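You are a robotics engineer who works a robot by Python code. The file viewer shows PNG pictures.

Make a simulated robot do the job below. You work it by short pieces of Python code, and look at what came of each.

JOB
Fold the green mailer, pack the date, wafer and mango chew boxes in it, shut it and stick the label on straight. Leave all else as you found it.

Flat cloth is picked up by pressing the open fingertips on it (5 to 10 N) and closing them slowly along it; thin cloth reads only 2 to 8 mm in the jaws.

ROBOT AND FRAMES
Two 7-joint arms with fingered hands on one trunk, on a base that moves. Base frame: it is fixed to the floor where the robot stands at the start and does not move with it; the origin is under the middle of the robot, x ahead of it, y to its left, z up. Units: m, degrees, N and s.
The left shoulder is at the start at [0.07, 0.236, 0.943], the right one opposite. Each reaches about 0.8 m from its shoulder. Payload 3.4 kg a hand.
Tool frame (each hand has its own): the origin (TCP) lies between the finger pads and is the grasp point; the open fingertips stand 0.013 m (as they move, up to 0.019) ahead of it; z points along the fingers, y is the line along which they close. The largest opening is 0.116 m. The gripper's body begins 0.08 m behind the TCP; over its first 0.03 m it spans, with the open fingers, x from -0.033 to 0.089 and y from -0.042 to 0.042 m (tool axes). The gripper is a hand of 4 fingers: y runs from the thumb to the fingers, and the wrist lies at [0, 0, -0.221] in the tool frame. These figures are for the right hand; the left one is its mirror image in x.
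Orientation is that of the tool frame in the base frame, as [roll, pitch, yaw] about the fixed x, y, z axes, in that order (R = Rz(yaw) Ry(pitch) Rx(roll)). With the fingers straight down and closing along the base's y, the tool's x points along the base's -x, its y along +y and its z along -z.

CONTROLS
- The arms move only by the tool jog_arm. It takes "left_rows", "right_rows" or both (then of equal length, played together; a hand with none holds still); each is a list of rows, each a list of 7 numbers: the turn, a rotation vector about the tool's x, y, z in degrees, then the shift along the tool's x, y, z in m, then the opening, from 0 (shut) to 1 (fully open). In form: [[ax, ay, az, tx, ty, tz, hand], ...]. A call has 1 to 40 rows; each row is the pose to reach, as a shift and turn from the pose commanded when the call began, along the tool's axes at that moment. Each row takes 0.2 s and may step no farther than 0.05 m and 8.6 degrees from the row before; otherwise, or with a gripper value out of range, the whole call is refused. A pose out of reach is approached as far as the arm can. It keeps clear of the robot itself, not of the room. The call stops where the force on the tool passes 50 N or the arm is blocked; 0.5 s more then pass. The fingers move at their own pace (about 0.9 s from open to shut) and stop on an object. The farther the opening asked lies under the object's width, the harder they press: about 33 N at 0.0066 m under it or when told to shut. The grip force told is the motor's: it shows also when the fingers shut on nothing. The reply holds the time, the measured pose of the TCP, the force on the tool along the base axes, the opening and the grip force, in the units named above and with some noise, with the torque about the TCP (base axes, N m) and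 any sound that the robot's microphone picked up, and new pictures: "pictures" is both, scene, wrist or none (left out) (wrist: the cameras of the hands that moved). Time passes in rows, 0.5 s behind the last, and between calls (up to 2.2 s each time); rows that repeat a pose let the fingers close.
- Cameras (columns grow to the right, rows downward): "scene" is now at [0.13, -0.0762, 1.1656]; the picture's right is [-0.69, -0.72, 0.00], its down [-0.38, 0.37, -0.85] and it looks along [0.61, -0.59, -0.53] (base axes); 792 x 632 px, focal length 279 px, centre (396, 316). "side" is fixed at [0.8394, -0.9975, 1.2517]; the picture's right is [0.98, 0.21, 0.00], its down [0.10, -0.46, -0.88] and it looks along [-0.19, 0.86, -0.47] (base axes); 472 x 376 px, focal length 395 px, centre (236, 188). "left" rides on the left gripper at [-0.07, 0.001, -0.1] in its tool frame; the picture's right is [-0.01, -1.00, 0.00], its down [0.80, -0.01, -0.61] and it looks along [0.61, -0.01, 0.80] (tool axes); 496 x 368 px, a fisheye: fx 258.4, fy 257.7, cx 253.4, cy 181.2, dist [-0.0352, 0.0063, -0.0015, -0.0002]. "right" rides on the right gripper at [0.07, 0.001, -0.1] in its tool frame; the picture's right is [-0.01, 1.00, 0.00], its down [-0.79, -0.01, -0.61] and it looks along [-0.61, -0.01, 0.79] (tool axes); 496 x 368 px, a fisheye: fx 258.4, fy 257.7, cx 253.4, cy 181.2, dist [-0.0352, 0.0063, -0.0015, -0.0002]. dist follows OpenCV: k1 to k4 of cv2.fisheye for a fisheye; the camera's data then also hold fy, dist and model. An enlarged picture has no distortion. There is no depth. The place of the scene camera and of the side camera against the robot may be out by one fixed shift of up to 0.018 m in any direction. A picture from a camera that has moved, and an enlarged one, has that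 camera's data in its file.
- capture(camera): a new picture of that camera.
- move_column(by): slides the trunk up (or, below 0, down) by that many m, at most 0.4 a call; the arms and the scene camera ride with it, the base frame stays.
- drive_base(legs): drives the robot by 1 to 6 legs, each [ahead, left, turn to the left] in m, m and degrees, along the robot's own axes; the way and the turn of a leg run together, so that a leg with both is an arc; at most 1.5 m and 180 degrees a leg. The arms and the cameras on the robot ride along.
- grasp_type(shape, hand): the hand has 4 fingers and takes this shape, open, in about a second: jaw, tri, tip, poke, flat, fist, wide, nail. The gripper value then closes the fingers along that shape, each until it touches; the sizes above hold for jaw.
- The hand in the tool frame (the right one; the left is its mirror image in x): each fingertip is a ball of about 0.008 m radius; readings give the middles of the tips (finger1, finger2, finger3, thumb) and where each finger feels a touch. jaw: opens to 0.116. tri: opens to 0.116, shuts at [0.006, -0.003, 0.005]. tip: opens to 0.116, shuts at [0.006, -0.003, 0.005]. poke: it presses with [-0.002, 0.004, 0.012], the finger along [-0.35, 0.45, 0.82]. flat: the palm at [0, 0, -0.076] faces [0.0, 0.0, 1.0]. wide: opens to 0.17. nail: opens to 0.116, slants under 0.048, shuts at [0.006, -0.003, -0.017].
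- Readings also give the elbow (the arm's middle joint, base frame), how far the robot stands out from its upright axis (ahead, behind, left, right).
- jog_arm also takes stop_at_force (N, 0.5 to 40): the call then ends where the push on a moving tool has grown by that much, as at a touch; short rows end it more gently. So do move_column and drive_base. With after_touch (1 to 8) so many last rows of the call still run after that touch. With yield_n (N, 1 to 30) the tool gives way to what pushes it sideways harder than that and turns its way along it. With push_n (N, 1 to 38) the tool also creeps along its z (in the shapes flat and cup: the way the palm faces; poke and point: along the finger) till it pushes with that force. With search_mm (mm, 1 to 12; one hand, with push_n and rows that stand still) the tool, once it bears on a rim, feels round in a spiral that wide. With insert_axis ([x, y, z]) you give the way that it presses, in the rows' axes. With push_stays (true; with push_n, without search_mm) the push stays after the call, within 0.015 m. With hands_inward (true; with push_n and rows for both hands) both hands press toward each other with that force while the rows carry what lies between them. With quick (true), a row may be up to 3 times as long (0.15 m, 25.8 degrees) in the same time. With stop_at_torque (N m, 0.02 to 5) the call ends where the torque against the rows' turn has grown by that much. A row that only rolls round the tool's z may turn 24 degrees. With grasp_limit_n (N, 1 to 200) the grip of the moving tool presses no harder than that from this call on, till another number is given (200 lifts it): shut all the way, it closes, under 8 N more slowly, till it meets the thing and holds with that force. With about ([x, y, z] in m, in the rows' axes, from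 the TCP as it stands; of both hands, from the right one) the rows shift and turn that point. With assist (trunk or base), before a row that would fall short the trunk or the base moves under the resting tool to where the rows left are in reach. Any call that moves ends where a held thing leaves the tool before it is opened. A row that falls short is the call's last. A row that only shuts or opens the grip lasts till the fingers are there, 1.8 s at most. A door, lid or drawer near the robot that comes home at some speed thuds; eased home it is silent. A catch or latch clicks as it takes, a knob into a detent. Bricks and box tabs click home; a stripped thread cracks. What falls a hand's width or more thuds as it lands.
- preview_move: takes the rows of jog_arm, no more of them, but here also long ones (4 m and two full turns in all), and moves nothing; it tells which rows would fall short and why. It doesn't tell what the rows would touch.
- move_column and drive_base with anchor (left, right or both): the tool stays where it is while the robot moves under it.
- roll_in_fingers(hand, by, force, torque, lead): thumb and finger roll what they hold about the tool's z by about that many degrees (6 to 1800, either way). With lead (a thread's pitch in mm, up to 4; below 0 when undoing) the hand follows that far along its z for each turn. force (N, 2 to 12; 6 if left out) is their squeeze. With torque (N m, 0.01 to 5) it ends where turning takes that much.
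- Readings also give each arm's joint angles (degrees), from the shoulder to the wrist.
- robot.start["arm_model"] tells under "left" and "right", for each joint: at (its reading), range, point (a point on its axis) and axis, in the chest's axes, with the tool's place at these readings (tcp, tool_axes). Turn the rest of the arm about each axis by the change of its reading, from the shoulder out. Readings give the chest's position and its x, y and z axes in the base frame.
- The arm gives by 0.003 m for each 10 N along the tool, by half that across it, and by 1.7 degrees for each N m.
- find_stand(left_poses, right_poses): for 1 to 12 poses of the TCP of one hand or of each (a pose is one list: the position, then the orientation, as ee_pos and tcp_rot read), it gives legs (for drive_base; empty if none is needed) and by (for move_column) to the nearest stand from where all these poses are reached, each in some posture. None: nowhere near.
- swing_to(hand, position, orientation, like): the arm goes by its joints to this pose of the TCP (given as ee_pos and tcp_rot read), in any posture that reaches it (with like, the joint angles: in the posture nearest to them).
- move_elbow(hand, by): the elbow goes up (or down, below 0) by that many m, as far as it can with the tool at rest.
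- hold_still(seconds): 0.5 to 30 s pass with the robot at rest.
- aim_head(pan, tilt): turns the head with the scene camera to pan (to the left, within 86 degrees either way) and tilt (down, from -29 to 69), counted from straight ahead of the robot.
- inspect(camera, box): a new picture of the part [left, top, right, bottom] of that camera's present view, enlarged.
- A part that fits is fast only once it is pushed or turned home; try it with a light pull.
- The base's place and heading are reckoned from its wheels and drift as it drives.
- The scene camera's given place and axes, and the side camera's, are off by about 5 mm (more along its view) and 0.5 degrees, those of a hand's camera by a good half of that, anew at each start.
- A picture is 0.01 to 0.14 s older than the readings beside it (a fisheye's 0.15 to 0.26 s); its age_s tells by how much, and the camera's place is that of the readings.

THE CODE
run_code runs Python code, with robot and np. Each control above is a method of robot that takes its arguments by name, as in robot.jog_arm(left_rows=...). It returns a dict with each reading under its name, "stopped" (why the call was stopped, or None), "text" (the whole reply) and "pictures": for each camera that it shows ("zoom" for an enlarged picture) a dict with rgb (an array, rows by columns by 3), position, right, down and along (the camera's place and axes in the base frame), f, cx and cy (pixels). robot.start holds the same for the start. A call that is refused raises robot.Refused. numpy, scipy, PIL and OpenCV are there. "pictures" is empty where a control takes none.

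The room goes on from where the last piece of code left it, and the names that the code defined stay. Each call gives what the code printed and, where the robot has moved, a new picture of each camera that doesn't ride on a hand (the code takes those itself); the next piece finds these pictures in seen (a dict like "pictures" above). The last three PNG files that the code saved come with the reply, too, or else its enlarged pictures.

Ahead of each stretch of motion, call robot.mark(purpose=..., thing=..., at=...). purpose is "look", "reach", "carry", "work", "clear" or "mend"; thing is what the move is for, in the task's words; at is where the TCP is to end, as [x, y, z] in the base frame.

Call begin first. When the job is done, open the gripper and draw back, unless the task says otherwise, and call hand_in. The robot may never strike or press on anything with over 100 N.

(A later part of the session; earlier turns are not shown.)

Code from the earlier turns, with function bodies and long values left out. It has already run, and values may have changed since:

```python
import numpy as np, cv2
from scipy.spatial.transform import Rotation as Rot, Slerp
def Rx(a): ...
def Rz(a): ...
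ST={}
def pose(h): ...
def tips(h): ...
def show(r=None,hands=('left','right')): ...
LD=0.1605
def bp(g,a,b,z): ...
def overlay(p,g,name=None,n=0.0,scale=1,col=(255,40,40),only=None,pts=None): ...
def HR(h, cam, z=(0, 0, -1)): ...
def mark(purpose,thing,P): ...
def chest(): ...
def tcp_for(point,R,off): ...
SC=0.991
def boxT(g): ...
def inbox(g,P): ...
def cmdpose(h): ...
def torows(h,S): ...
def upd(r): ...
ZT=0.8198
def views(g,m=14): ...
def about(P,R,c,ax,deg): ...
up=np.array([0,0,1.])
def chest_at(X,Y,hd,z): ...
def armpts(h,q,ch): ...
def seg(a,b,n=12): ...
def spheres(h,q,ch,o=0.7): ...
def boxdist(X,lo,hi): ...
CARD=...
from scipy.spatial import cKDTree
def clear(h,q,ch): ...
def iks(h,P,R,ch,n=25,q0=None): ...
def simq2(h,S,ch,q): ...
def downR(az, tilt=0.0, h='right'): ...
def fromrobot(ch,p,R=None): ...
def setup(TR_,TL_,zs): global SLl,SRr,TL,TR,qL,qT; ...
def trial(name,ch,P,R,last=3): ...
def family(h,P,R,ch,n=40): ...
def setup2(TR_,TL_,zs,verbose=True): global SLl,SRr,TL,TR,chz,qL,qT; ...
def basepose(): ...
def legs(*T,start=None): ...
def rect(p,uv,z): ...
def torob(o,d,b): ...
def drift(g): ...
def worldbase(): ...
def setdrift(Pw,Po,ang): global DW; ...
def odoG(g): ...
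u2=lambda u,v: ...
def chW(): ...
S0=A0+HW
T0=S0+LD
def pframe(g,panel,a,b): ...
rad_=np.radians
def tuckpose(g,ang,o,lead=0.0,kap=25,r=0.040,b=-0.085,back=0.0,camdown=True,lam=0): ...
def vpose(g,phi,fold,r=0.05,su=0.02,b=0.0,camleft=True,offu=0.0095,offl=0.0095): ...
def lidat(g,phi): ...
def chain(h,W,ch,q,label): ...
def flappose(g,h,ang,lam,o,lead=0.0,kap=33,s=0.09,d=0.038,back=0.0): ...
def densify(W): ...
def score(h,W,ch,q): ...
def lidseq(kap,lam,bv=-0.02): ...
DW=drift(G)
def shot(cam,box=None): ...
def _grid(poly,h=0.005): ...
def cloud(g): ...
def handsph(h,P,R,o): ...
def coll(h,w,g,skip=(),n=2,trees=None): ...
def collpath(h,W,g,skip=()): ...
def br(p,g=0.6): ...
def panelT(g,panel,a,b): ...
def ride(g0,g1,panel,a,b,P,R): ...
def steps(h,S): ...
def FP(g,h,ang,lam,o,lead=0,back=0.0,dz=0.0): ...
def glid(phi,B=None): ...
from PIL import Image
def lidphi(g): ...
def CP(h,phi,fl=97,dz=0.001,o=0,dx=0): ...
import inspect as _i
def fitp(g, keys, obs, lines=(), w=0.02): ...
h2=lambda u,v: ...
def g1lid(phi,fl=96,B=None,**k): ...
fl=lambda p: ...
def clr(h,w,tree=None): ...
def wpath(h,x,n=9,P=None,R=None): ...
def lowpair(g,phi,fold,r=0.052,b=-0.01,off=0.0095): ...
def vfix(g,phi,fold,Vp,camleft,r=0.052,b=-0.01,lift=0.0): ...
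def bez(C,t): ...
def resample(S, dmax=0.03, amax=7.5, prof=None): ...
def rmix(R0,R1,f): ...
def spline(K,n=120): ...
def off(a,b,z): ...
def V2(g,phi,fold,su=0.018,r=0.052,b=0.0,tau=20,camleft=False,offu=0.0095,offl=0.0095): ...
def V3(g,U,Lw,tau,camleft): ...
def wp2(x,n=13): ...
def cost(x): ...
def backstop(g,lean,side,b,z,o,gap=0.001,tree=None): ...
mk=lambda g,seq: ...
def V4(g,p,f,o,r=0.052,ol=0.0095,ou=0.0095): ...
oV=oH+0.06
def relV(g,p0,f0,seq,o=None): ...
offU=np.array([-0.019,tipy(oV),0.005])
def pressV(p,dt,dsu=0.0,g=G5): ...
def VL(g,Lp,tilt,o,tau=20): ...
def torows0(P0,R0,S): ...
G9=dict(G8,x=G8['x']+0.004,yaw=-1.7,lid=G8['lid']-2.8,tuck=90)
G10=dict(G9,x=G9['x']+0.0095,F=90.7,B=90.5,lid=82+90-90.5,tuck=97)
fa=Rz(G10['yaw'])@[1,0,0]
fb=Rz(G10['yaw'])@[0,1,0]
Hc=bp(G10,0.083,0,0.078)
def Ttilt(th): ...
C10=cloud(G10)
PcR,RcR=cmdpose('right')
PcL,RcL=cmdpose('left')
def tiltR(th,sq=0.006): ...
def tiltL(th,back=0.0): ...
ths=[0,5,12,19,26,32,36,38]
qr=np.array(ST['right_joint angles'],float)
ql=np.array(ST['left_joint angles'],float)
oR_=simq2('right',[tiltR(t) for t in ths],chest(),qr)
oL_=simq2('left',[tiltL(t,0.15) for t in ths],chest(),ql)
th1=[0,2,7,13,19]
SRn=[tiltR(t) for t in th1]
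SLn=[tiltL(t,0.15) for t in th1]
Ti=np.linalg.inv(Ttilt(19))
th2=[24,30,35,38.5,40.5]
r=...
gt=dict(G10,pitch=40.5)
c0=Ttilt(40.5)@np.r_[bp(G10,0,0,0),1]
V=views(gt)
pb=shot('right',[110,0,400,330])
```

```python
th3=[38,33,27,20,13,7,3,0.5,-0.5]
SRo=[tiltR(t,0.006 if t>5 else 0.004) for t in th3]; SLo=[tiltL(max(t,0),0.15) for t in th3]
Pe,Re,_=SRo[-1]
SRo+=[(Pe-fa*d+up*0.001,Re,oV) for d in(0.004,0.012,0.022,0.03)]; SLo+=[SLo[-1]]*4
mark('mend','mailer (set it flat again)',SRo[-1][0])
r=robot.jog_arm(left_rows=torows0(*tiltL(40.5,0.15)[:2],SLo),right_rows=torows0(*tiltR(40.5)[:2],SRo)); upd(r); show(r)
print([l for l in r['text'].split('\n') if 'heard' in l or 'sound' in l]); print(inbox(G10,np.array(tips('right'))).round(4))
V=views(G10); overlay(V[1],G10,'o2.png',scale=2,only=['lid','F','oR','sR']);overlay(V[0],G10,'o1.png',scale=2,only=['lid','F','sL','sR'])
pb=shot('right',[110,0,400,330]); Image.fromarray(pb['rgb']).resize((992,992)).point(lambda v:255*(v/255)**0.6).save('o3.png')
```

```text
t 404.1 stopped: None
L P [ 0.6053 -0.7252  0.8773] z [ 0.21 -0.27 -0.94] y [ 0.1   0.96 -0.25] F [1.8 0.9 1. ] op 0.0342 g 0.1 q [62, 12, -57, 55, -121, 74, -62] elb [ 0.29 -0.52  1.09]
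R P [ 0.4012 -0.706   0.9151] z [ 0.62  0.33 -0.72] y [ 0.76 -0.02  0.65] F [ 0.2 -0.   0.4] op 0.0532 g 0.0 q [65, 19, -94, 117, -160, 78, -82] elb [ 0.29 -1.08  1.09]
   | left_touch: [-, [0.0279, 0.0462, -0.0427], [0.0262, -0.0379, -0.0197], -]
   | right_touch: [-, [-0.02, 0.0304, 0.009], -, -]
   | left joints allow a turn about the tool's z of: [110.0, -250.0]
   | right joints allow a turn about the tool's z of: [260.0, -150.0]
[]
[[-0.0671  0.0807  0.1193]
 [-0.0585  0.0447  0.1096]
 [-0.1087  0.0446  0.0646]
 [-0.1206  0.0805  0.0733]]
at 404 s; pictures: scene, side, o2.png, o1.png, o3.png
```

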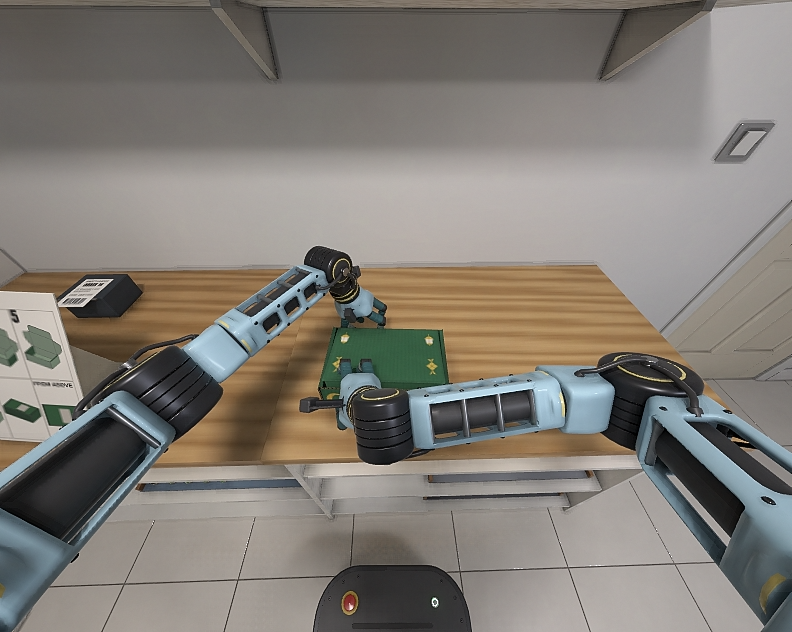

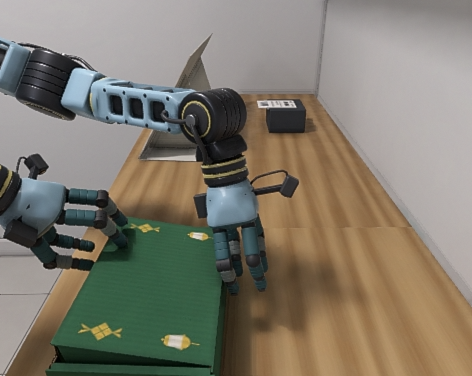

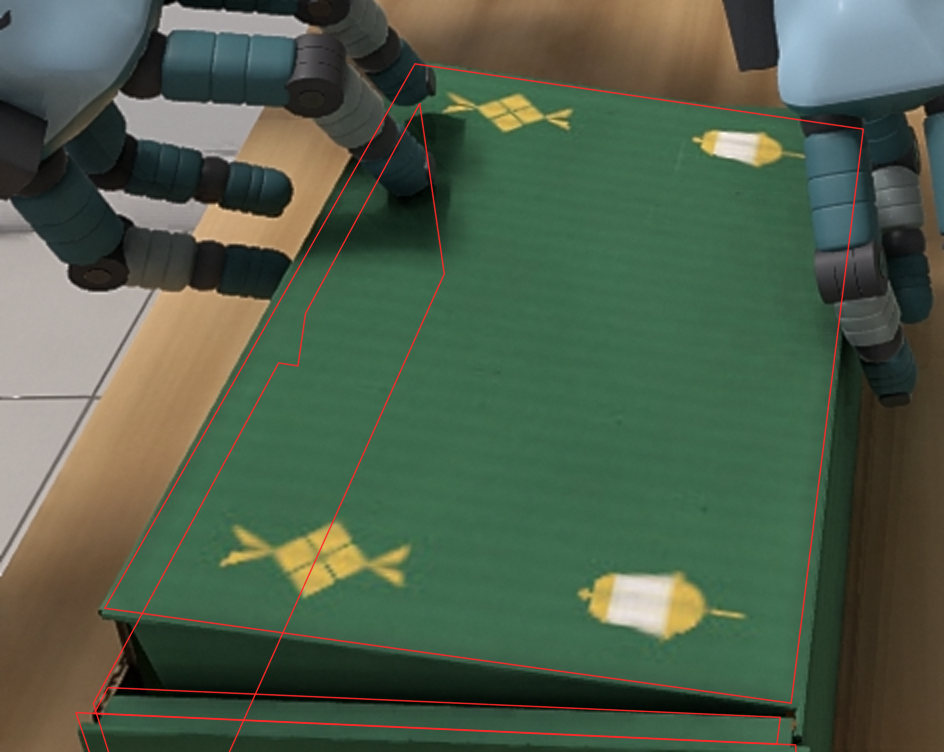

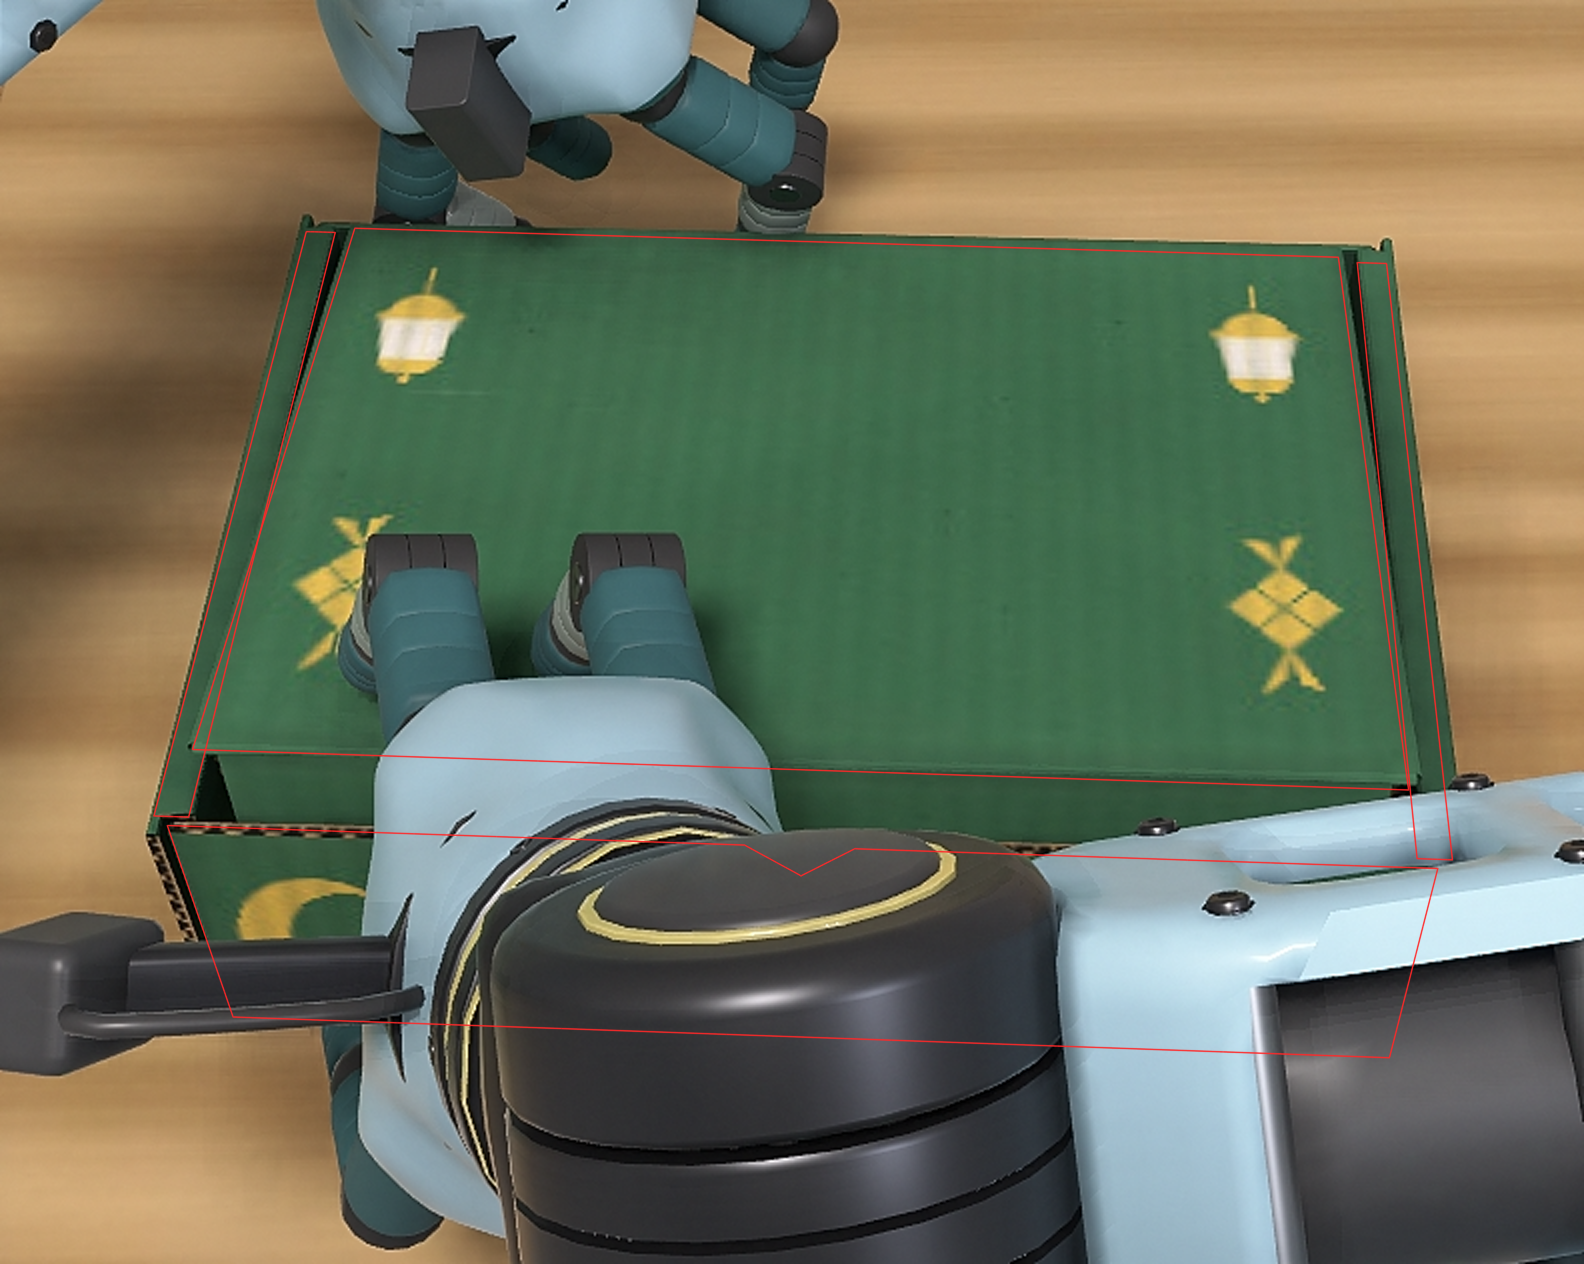

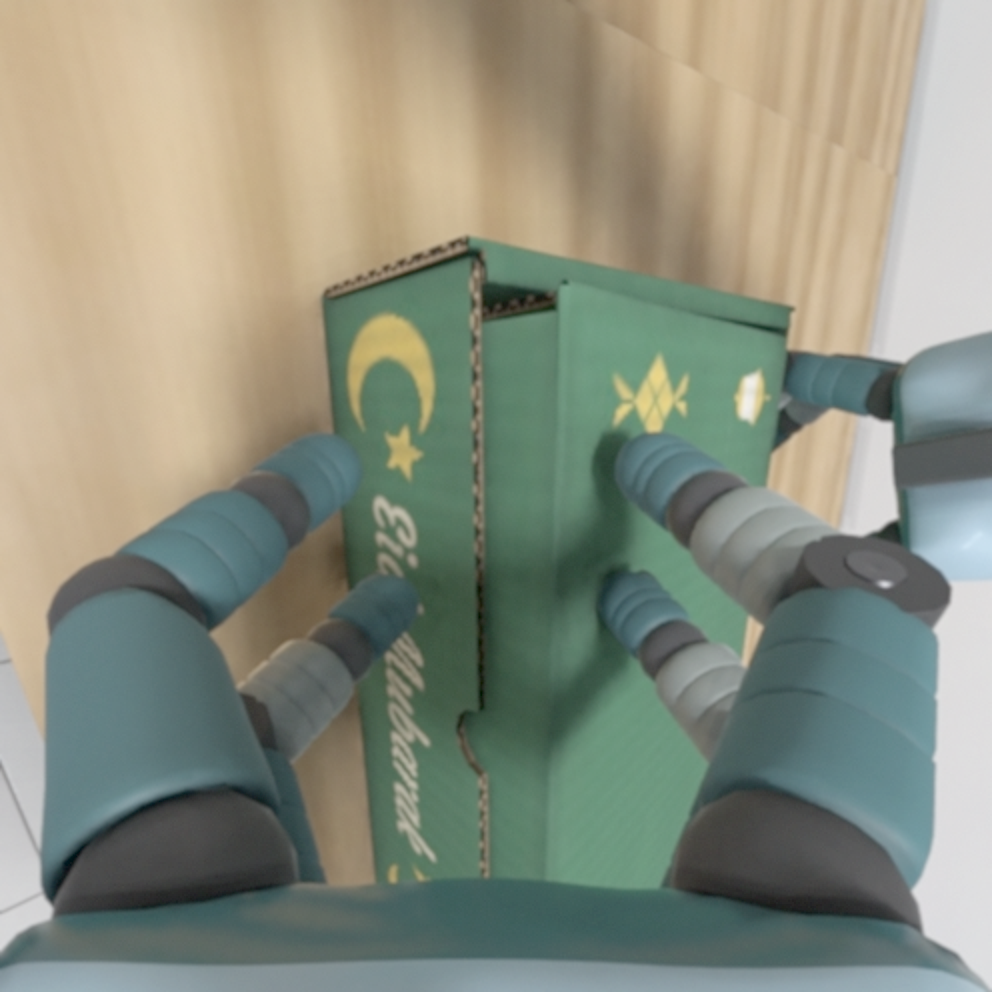

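```python
Pc,Rc=pose('right'); U0=Pc+Rc@offU; T=panelT(G10,'lid',T0,0); u=(np.linalg.inv(T)@np.r_[U0,1])[:3]; print(u.round(4))
SRp=[pressV(p,dt,dsu,g=G10) for p,dt,dsu in((83.3,4,0.0005),(85,8,0.001),(86.8,12,0.0015),(88.6,15,0.002),(90.4,17,0.002),(92.2,18,0.002),(94,18,0.002),(95.5,18,0.002))]
print(steps('right',SRp),[coll('right',w,dict(G10,lid=90),(('lid','*'),('tuck','*')),1) for w in SRp[::3]])
mark('work','mailer lid (press it shut)',SRp[5][0])
r=robot.jog_arm(right_rows=torows0(Pc,Rc,SRp),stop_at_force=12); upd(r); show(r)
print([l for l in r['text'].split('\n') if 'heard' in l or 'sound' in l]); print(inbox(G10,np.array(tips('right'))).round(4))
g=dict(G10,lid=89.5); V=views(g); overlay(V[1],g,'o2.png',scale=2,only=['lid','F','oR','sR']);overlay(V[0],g,'o1.png',scale=2,only=['lid','F','sL','sR'])
pa=shot('side',[15,320,85,376]); Image.fromarray(pa['rgb']).resize((944,752)).point(lambda v:255*(v/255)**0.45).save('o3.png')
```

```text
[-0.0182  0.0444 -0.0105]
(np.float64(4.0), np.float64(0.004)) [[(0.024, 'F', 'tip')], [(0.017, 'F', 'tip')], [(0.012, 'F', 'tip')]]
t 406.5 stopped: stopped in row 8 (right hand): the force on the tool changed by as much as was asked; the commanded pose now lies on the row's line, as far along as the tool got
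L P [ 0.6069 -0.7246  0.8753] z [ 0.22 -0.27 -0.94] y [ 0.1   0.96 -0.25] F [0.9 0.5 0. ] op 0.0342 g 0.1 q [62, 11, -57, 54, -121, 74, -62] elb [ 0.29 -0.52  1.09]
R P [ 0.3973 -0.706   0.8992] z [ 0.38  0.33 -0.86] y [ 0.92 -0.02  0.4 ] F [ 1.1 -0.9  6.2] op 0.0543 g 0.0 q [65, 19, -88, 111, -138, 74, -89] elb [ 0.29 -1.08  1.09]
   | left_touch: [-, -, [0.0266, -0.0385, -0.0209], -]
   | right_touch: [-, [-0.0228, 0.0391, 0.0126], -, -]
   | right joints allow a turn about the tool's z of: [290.0, -140.0]
   | stopped in row 8 (right hand): the force on the tool changed by as much as was asked; the commanded pose now lies on the row's line, as far along as the tool got
[]
[[-0.0649  0.0806  0.0948]
 [-0.0587  0.0446  0.0824]
 [-0.1233  0.0447  0.0541]
 [-0.1295  0.0802  0.0663]]
at 406 s; pictures: scene, side, o2.png, o1.png, o3.png
```

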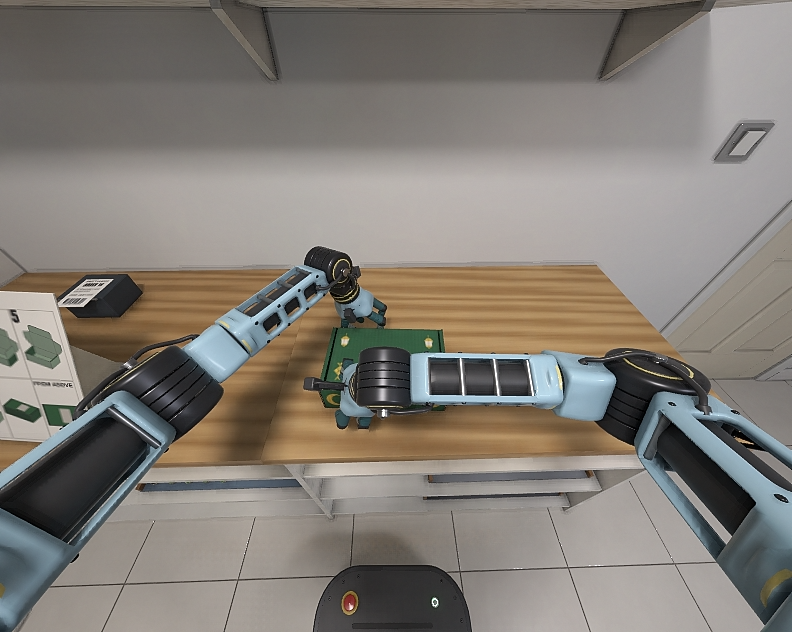

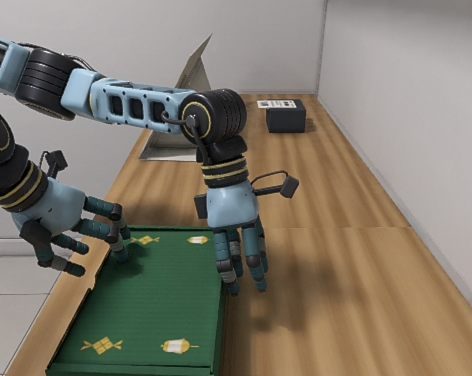

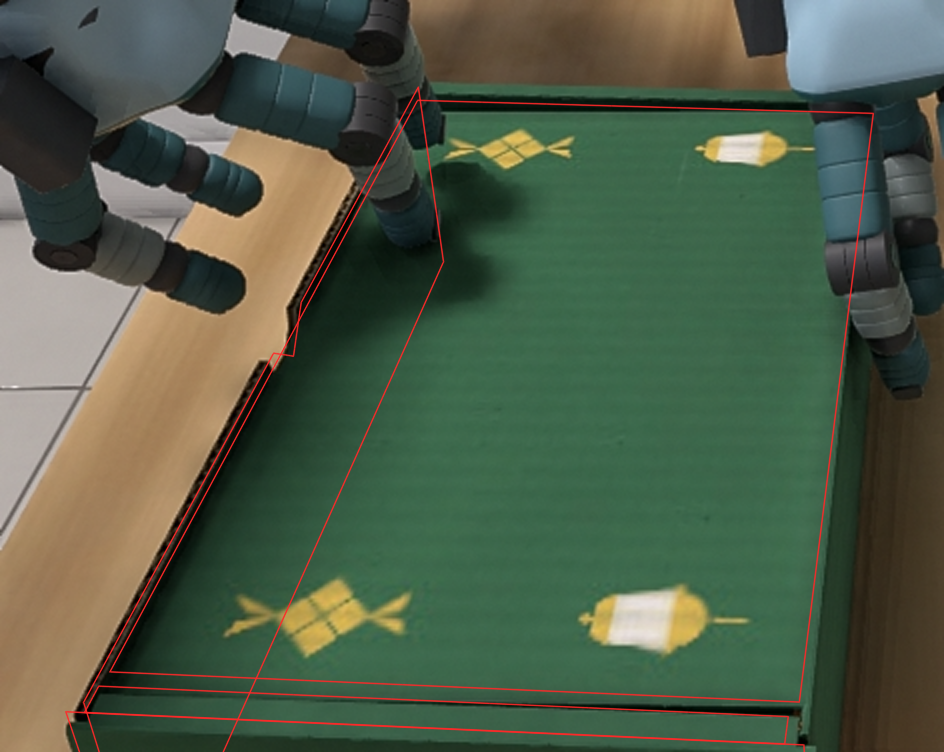

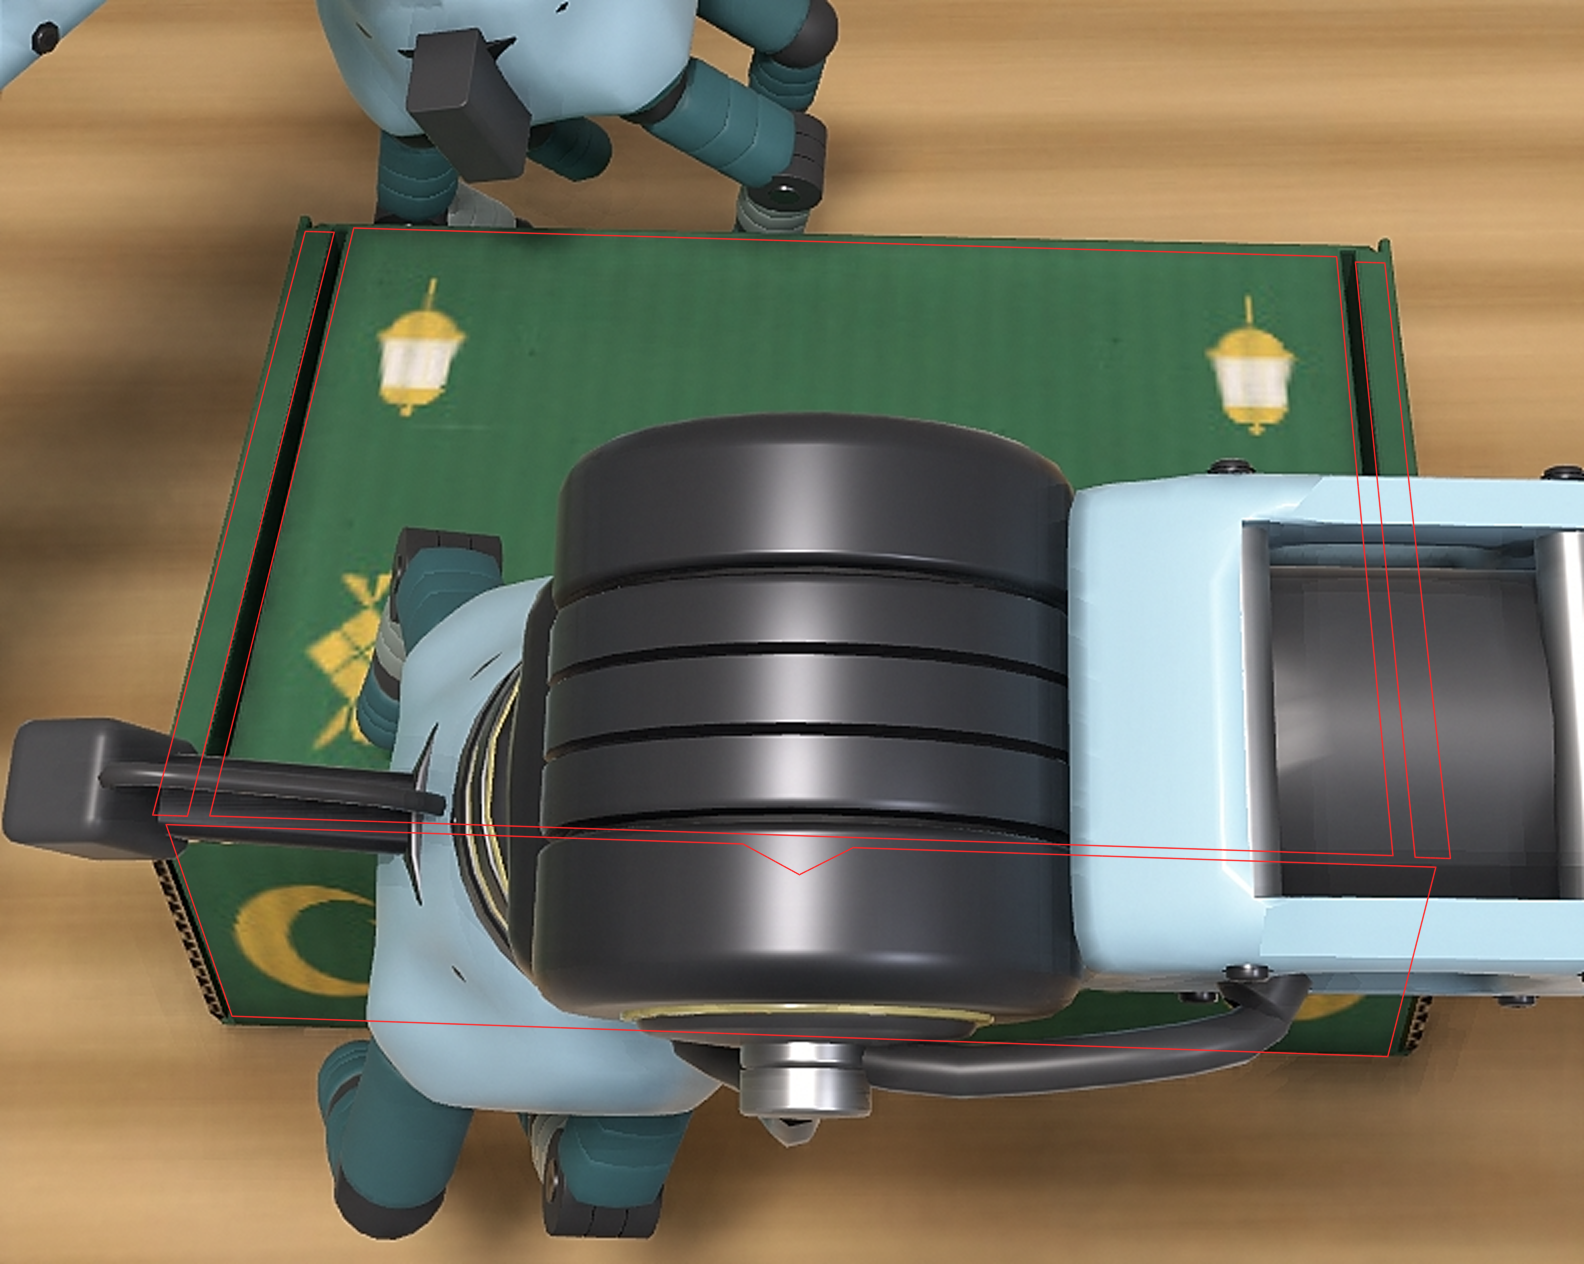

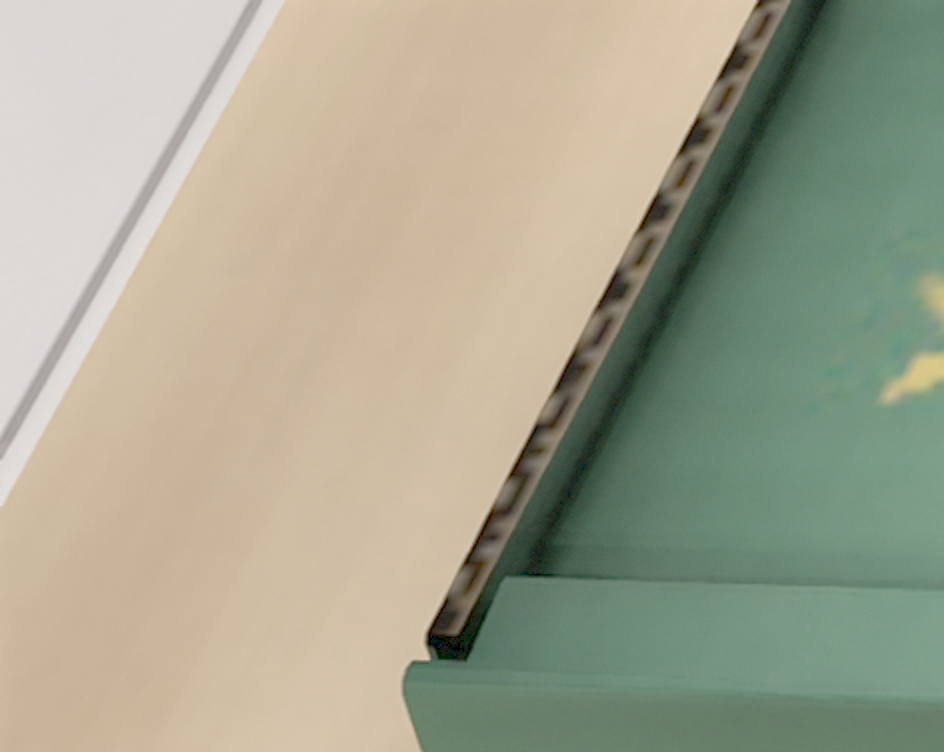

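```python
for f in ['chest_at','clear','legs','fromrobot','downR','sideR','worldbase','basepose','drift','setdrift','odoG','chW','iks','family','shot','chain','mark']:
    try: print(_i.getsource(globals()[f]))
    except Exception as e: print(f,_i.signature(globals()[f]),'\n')
print(ST['stands out'],ST['trunk travel left (down, up)'],worldbase(),basepose())
print(CARD if not hasattr(CARD,'shape') else (CARD.shape,CARD.min(0),CARD.max(0)))
pa=shot('side',[245,85,325,145]); Image.fromarray(pa['rgb']).resize((944,708)).save('o1.png')
pb=shot('scene',[50,262,150,330]); Image.fromarray(pb['rgb']).save('o2.png')
pc=shot('side',[130,25,330,185]); Image.fromarray(pc['rgb']).resize((944,752)).save('o3.png')
```

```text
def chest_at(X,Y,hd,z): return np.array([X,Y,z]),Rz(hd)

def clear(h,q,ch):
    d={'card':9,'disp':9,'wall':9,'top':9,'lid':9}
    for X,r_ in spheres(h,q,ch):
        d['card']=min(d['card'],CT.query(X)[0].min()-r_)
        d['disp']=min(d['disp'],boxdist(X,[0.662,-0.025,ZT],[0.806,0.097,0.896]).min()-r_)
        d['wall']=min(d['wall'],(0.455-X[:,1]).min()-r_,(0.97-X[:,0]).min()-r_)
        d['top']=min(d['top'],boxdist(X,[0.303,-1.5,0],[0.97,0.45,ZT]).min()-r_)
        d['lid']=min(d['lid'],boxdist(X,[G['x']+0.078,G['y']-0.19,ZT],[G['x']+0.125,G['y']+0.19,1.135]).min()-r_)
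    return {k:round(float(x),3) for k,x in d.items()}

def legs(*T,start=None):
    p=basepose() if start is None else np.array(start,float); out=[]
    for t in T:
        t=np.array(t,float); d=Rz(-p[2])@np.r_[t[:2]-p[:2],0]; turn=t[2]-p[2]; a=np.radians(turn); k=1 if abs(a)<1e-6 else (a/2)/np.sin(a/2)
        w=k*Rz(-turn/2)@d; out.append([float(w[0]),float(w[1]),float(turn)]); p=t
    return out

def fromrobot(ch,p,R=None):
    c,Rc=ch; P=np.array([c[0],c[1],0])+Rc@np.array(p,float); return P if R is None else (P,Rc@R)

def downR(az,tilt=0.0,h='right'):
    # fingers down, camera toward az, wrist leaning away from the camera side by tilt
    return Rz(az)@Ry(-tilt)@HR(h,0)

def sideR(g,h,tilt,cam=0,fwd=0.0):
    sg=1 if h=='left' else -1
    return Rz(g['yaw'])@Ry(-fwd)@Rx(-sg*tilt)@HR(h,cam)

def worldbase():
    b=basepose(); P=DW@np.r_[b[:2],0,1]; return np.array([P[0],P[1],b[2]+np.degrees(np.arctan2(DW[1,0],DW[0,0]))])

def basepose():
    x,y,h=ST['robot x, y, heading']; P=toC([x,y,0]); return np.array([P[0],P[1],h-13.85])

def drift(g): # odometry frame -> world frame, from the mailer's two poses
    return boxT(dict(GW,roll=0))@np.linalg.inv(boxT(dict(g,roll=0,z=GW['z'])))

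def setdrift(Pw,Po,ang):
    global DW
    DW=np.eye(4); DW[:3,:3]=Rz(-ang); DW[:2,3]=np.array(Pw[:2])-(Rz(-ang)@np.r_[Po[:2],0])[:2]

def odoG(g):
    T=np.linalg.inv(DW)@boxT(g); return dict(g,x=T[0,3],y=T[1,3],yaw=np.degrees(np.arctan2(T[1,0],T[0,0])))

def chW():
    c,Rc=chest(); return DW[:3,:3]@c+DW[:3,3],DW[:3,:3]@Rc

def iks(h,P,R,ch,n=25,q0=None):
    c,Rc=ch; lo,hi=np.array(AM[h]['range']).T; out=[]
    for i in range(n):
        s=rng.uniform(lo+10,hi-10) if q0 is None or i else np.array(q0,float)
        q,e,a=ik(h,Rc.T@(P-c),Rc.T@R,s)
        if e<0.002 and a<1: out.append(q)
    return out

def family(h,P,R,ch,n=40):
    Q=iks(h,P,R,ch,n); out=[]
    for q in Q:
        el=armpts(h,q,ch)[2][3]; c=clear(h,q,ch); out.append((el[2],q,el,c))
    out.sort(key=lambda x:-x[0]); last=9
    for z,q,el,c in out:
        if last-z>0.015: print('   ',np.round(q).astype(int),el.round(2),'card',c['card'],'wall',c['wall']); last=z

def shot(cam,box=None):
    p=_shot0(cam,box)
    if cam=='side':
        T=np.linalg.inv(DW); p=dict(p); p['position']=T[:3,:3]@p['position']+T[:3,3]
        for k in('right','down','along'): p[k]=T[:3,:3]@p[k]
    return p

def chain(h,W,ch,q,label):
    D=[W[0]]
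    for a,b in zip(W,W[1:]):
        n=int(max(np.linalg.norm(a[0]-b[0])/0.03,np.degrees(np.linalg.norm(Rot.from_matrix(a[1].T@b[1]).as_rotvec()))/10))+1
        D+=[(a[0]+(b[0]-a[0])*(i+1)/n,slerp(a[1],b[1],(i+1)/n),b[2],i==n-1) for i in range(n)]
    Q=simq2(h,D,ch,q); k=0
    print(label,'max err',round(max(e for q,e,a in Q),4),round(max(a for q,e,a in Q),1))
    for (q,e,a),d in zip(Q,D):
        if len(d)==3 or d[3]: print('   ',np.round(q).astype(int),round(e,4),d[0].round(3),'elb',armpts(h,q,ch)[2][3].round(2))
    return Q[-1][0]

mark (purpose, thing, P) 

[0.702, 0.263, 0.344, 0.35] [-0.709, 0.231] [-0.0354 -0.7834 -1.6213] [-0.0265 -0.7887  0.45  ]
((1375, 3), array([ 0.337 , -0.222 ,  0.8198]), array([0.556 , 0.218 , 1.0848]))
at 406 s; pictures: o1.png, o2.png, o3.png
```

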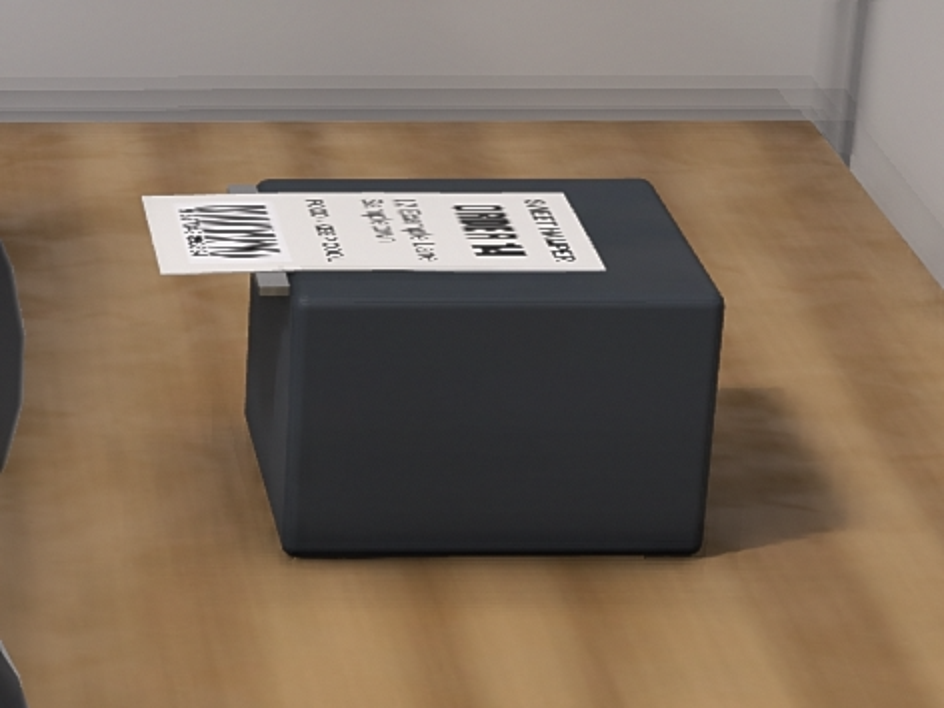

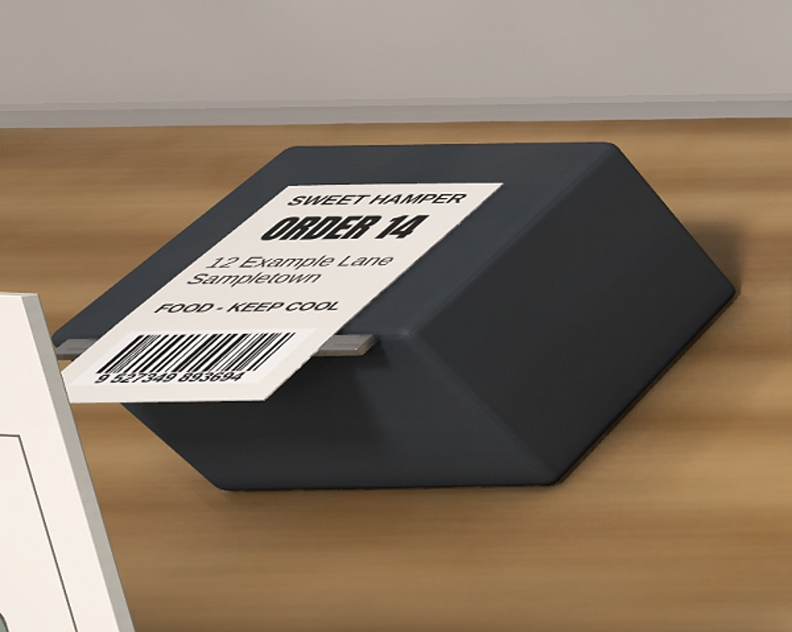

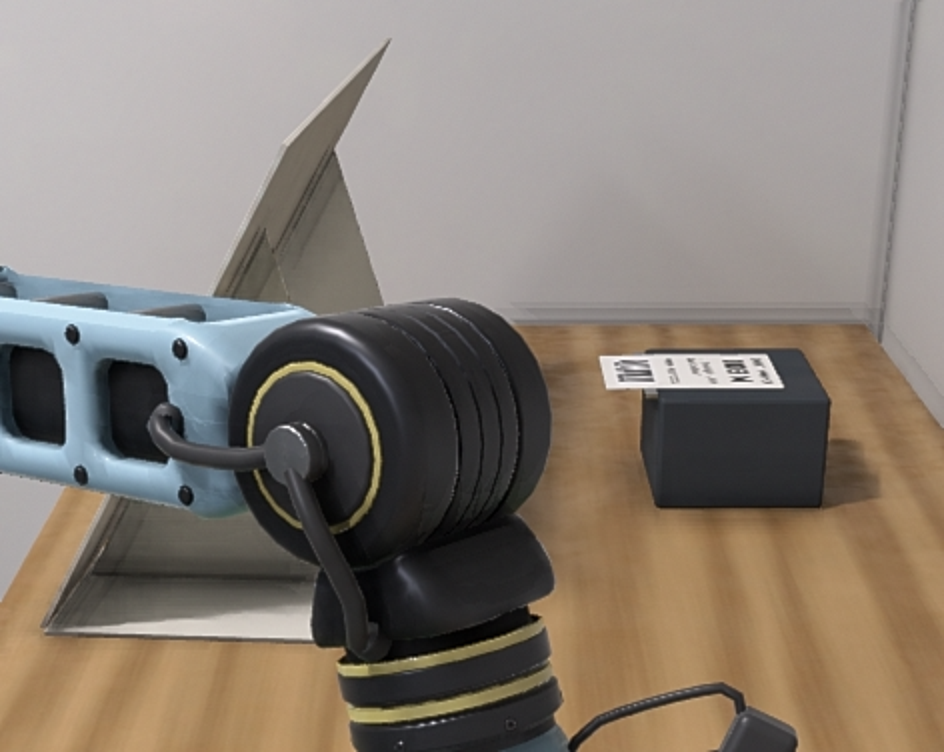

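```python
GS=dict(G10,lid=91.5,tuck=92,dL=90,dR=90)      # shut mailer (odometry frame)
GWs=DW@boxT(GS); GW=dict(GS,x=GWs[0,3],y=GWs[1,3],yaw=float(np.degrees(np.arctan2(GWs[1,0],GWs[0,0])))); print({k:round(GW[k],4) for k in('x','y','yaw')})
def sidepinch(az,pitch): return HR('right',np.array([np.sin(rad_(az)),-np.cos(rad_(az)),0]),np.array([np.cos(rad_(az))*np.cos(rad_(pitch)),np.sin(rad_(az))*np.cos(rad_(pitch)),-np.sin(rad_(pitch))]))
PN=np.array([0.673,0.012,0.8955]); Rg=sidepinch(82,3); Pg=tcp_for(PN,Rg,[0.019,0,0.005]); print(Pg,Rg.round(2))
ch0=chest(); print(ch0[0]); ZC=ch0[0][2]
def rel(ch,P,R): # world pose at stance ch -> the same robot-frame pose at the present stance (odometry)
    c,Rc=ch; return ch0[0]+ch0[1]@Rc.T@(P-c),ch0[1]@Rc.T@R
qr=np.array(ST['right_joint angles'],float); Pr,Rr=pose('right')
for st in((0.0,-0.33,50),(0.0,-0.36,60),(0.0,-0.28,40),(0.0,-0.38,70),(0.0,-0.22,30)):
    ch=chest_at(*st,ZC); Ppre=np.array([0.635,-0.30,0.99]); Rpre=sidepinch(80,15)
    Po,Ro=rel(ch,Ppre,Rpre)
    K=[(Pr,Rr,oV),(Pr+np.array([0,-0.01,0.05]),rmix(Rr,Ro,0.05),oV),((Pr+Po)/2+up*0.07,rmix(Rr,Ro,0.5),0.4),(Po,Ro,0.35)]
    S=resample(spline(K),dmax=0.04,amax=8); out=simq2('right',S,ch0,qr)
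    S2=resample(spline([(Ppre,Rpre,.35),(Pg+np.array([-0.012,-0.12,0.02]),sidepinch(82,6),.35),(Pg,Rg,.35)])); o2=simq2('right',S2,ch,out[-1][0])
    print(st,len(S),'turn',round(np.degrees(Rot.from_matrix(Rr.T@Ro).magnitude())),'err',round(max(o[1] for o in out),3),round(max(o[1] for o in o2),3),'pre',Po.round(2),np.round(out[-1][0]).astype(int).tolist(),'grasp',np.round(o2[-1][0]).astype(int).tolist(),armpts('right',o2[-1][0],ch)[2][3].round(2),{k:min(clear('right',o[0],ch)[k] for o in o2) for k in('card','top')})
```

```text
{'x': np.float64(0.482), 'y': np.float64(-0.7824), 'yaw': -3.7713}
[0.6535 0.0097 0.8958] [[ 0.99 -0.01  0.14]
 [-0.14 -0.05  0.99]
 [ 0.   -1.   -0.05]]
[-0.0249 -0.7856  1.2016]
(0.0, -0.33, 50) 20 turn 151 err 0.0 0.0 pre [ 0.41 -1.25  0.99] [74, 110, -108, 101, 16, 40, -124] grasp [65, 44, -111, 53, 64, 44, -154] [ 0.48 -0.39  1.1 ] {'card': 0.055, 'top': 0.036}
(0.0, -0.36, 60) 21 turn 158 err 0.003 0.0 pre [ 0.35 -1.3   0.99] [93, 127, -119, 104, -1, 40, -112] grasp [76, 51, -135, 60, 88, 52, -162] [ 0.5  -0.37  1.14] {'card': 0.055, 'top': 0.036}
(0.0, -0.28, 40) 19 turn 145 err 0.0 0.0 pre [ 0.45 -1.21  0.99] [47, 99, -82, 95, 18, 45, -123] grasp [53, 36, -81, 47, 24, 39, -136] [ 0.44 -0.4   1.06] {'card': 0.055, 'top': 0.036}
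(0.0, -0.38, 70) 21 turn 164 err 0.02 0.0 pre [ 0.27 -1.35  0.99] [88, 139, -118, 104, 3, 43, -116] grasp [78, 63, -139, 66, 92, 56, -165] [ 0.51 -0.35  1.15] {'card': 0.055, 'top': 0.036}
(0.0, -0.22, 30) 18 turn 139 err 0.0 0.0 pre [ 0.49 -1.17  0.99] [29, 87, -55, 85, 1, 51, -111] grasp [48, 24, -60, 38, -11, 45, -120] [ 0.4  -0.37  1.04] {'card': 0.051, 'top': 0.036}
at 406 s; pictures: none, as the robot has not moved
```

```python
LL,LW=0.116,0.076
TLab=np.eye(4); TLab[:3,3]=[0.720,0.0345,0.8955]
def T4(P,R): T=np.eye(4); T[:3,:3]=R; T[:3,3]=P; return T
Tgrip=np.linalg.inv(TLab)@T4(Pg,Rg)      # tool in label frame
def labelT(g,beta,lift=0.0,bc=-0.019,ac=0.0):
    # label with its left long edge on the lid, right edge raised by beta
    P,ea,eb,en=pframe(g,'lid',S0+LD/2-ac/SC,0); Rl_=np.stack([-ea,eb,np.cross(-ea,eb)],1); P=P+Rl_[:,2]*0.0017
    E=P+eb*(bc+LW/2)+Rl_[:,2]*lift; R=Rl_@Rx(-beta); return T4(E-R[:,1]*LW/2,R)
def placeR(g,beta,lift=0.0,o=0,**k):
    T=labelT(g,beta,lift,**k)@Tgrip; return (T[:3,3],T[:3,:3],o)
for be in(24,27,30,33): w=placeR(GS,be); print(be,w[0].round(3),w[1][:,2].round(2),coll('right',w,GS,(),2),coll('right',placeR(GS,be,o=0.15),GS,(),1))
st=(0.0,-0.30,45); ch=chest_at(*st,ZC); Po,Ro=rel(ch,Ppre,Rpre)
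K=[(Pr,Rr,oV),(Pr+np.array([0,-0.01,0.05]),rmix(Rr,Ro,0.05),oV),((Pr+Po)/2+up*0.07,rmix(Rr,Ro,0.5),0.4),(Po,Ro,0.35)]
S=resample(spline(K),dmax=0.04,amax=8); out=simq2('right',S,ch0,qr)
print([np.round(o[0]).astype(int).tolist() for o in out[::3]])
S2=resample(spline([(Ppre,Rpre,.35),(Pg+np.array([-0.012,-0.12,0.02]),sidepinch(82,6),.35),(Pg,Rg,.35),(Pg+np.array([-0.03,-0.03,0.04]),Rg,0),(Ppre+np.array([0,-0.04,0.02]),sidepinch(82,10),0)])); o2=simq2('right',S2,ch,out[-1][0])
print([np.round(o[0]).astype(int).tolist() for o in o2[::4]],max(o[1] for o in o2))
Pq,Rq=rel(ch,*S2[-1][:2]); S3=resample(spline([(Pq,Rq,0),placeR(GS,25,0.06),placeR(GS,30)])); o3=simq2('right',S3,ch0,o2[-1][0])
print([np.round(o[0]).astype(int).tolist() for o in o3[::2]],np.round(o3[-1][0]),max(o[1] for o in o3))
family('right',*placeR(GS,30)[:2],ch0)
print(robot.preview_move(right_rows=torows('right',S))['text'][:100])
```

```text
24 [ 0.423 -0.805  0.921] [ 0.18  0.88 -0.44] [(-0.008, 'lid', 'knuckle'), (-0.005, 'F', 'knuckle')] [(-0.009, 'lid', 'knuckle')]
27 [ 0.423 -0.804  0.924] [ 0.18  0.85 -0.49] [(-0.004, 'F', 'knuckle'), (-0.002, 'lid', 'knuckle')] [(-0.004, 'F', 'knuckle')]
30 [ 0.423 -0.802  0.927] [ 0.18  0.83 -0.53] [(-0.001, 'F', 'knuckle'), (0.003, 'lid', 'knuckle')] [(-0.002, 'F', 'knuckle')]
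33 [ 0.423 -0.801  0.93 ] [ 0.18  0.8  -0.58] [(0.003, 'F', 'knuckle'), (0.009, 'lid', 'knuckle')] [(0.003, 'F', 'knuckle')]
[[67, 21, -83, 114, -133, 76, -87], [61, 45, -69, 128, -122, 67, -79], [52, 71, -60, 134, -104, 46, -78], [48, 93, -63, 130, -61, 27, -102], [58, 103, -80, 120, -17, 31, -130], [61, 105, -91, 108, 5, 38, -133], [61, 105, -97, 98, 19, 44, -125]]
[[62, 100, -98, 97, 23, 42, -130], [60, 79, -99, 87, 41, 40, -147], [58, 56, -96, 66, 46, 40, -150], [58, 53, -92, 71, 50, 33, -155], [59, 77, -93, 94, 47, 33, -153], [58, 95, -94, 99, 34, 42, -139], [54, 107, -94, 92, 25, 57, -129]] 3.3020150887797688e-06
[[54, 107, -92, 96, 22, 55, -129], [53, 106, -88, 104, 16, 50, -127], [53, 104, -84, 110, 10, 45, -124], [52, 100, -80, 115, 2, 40, -118], [52, 94, -76, 119, -10, 34, -107], [55, 85, -75, 121, -26, 31, -92], [62, 75, -80, 120, -42, 29, -77], [69, 64, -87, 118, -55, 26, -64], [73, 55, -95, 113, -66, 22, -54]] [ 72.  54. -97. 111. -68.  22. -55.] 2.3343852545777537e-06
    [ 110   37 -145  111 -128  -15   26] [ 0.27 -1.17  1.26] card 0.626 wall 0.469
    [ 103   44 -136  111   19   11 -127] [ 0.26 -1.19  1.23] card 0.626 wall 0.469
    [  81   53 -109  111  123  -17  118] [ 0.23 -1.22  1.16] card 0.626 wall 0.469
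    [ 62  54 -86 111 104 -27 129] [ 0.21 -1.22  1.12] card 0.626 wall 0.469
    [ 52  53 -74 111  98 -32 131] [ 0.2  -1.22  1.09] card 0.626 wall 0.469
    [ 45  52 -66 111 -86  36 -48] [ 0.19 -1.22  1.08] card 0.626 wall 0.469
    [ 37  49 -57 111 -90  41 -47] [ 0.18 -1.21  1.06] card 0.626 wall 0.469
    [ 30  45 -48 111  86 -47 132] [ 0.17 -1.2   1.03] card 0.626 wall 0.469
    [ 24  41 -40 111 -99  53 -49] [ 0.15 -1.18  1.01] card 0.626 wall 0.469
    [ 20  37 -35 111  79 -57 130] [ 0.15 -1.17  0.99] card 0.626 wall 0.469
    [   6  -19    6  111   38 -103  103] [ 0.1  -0.93  0.95] card 0.626 wall 0.469
every row is in reach
right fingertips at the last pose, as now bent (base frame): [[0.718, -1.109,
at 406 s; pictures: scene, side
```

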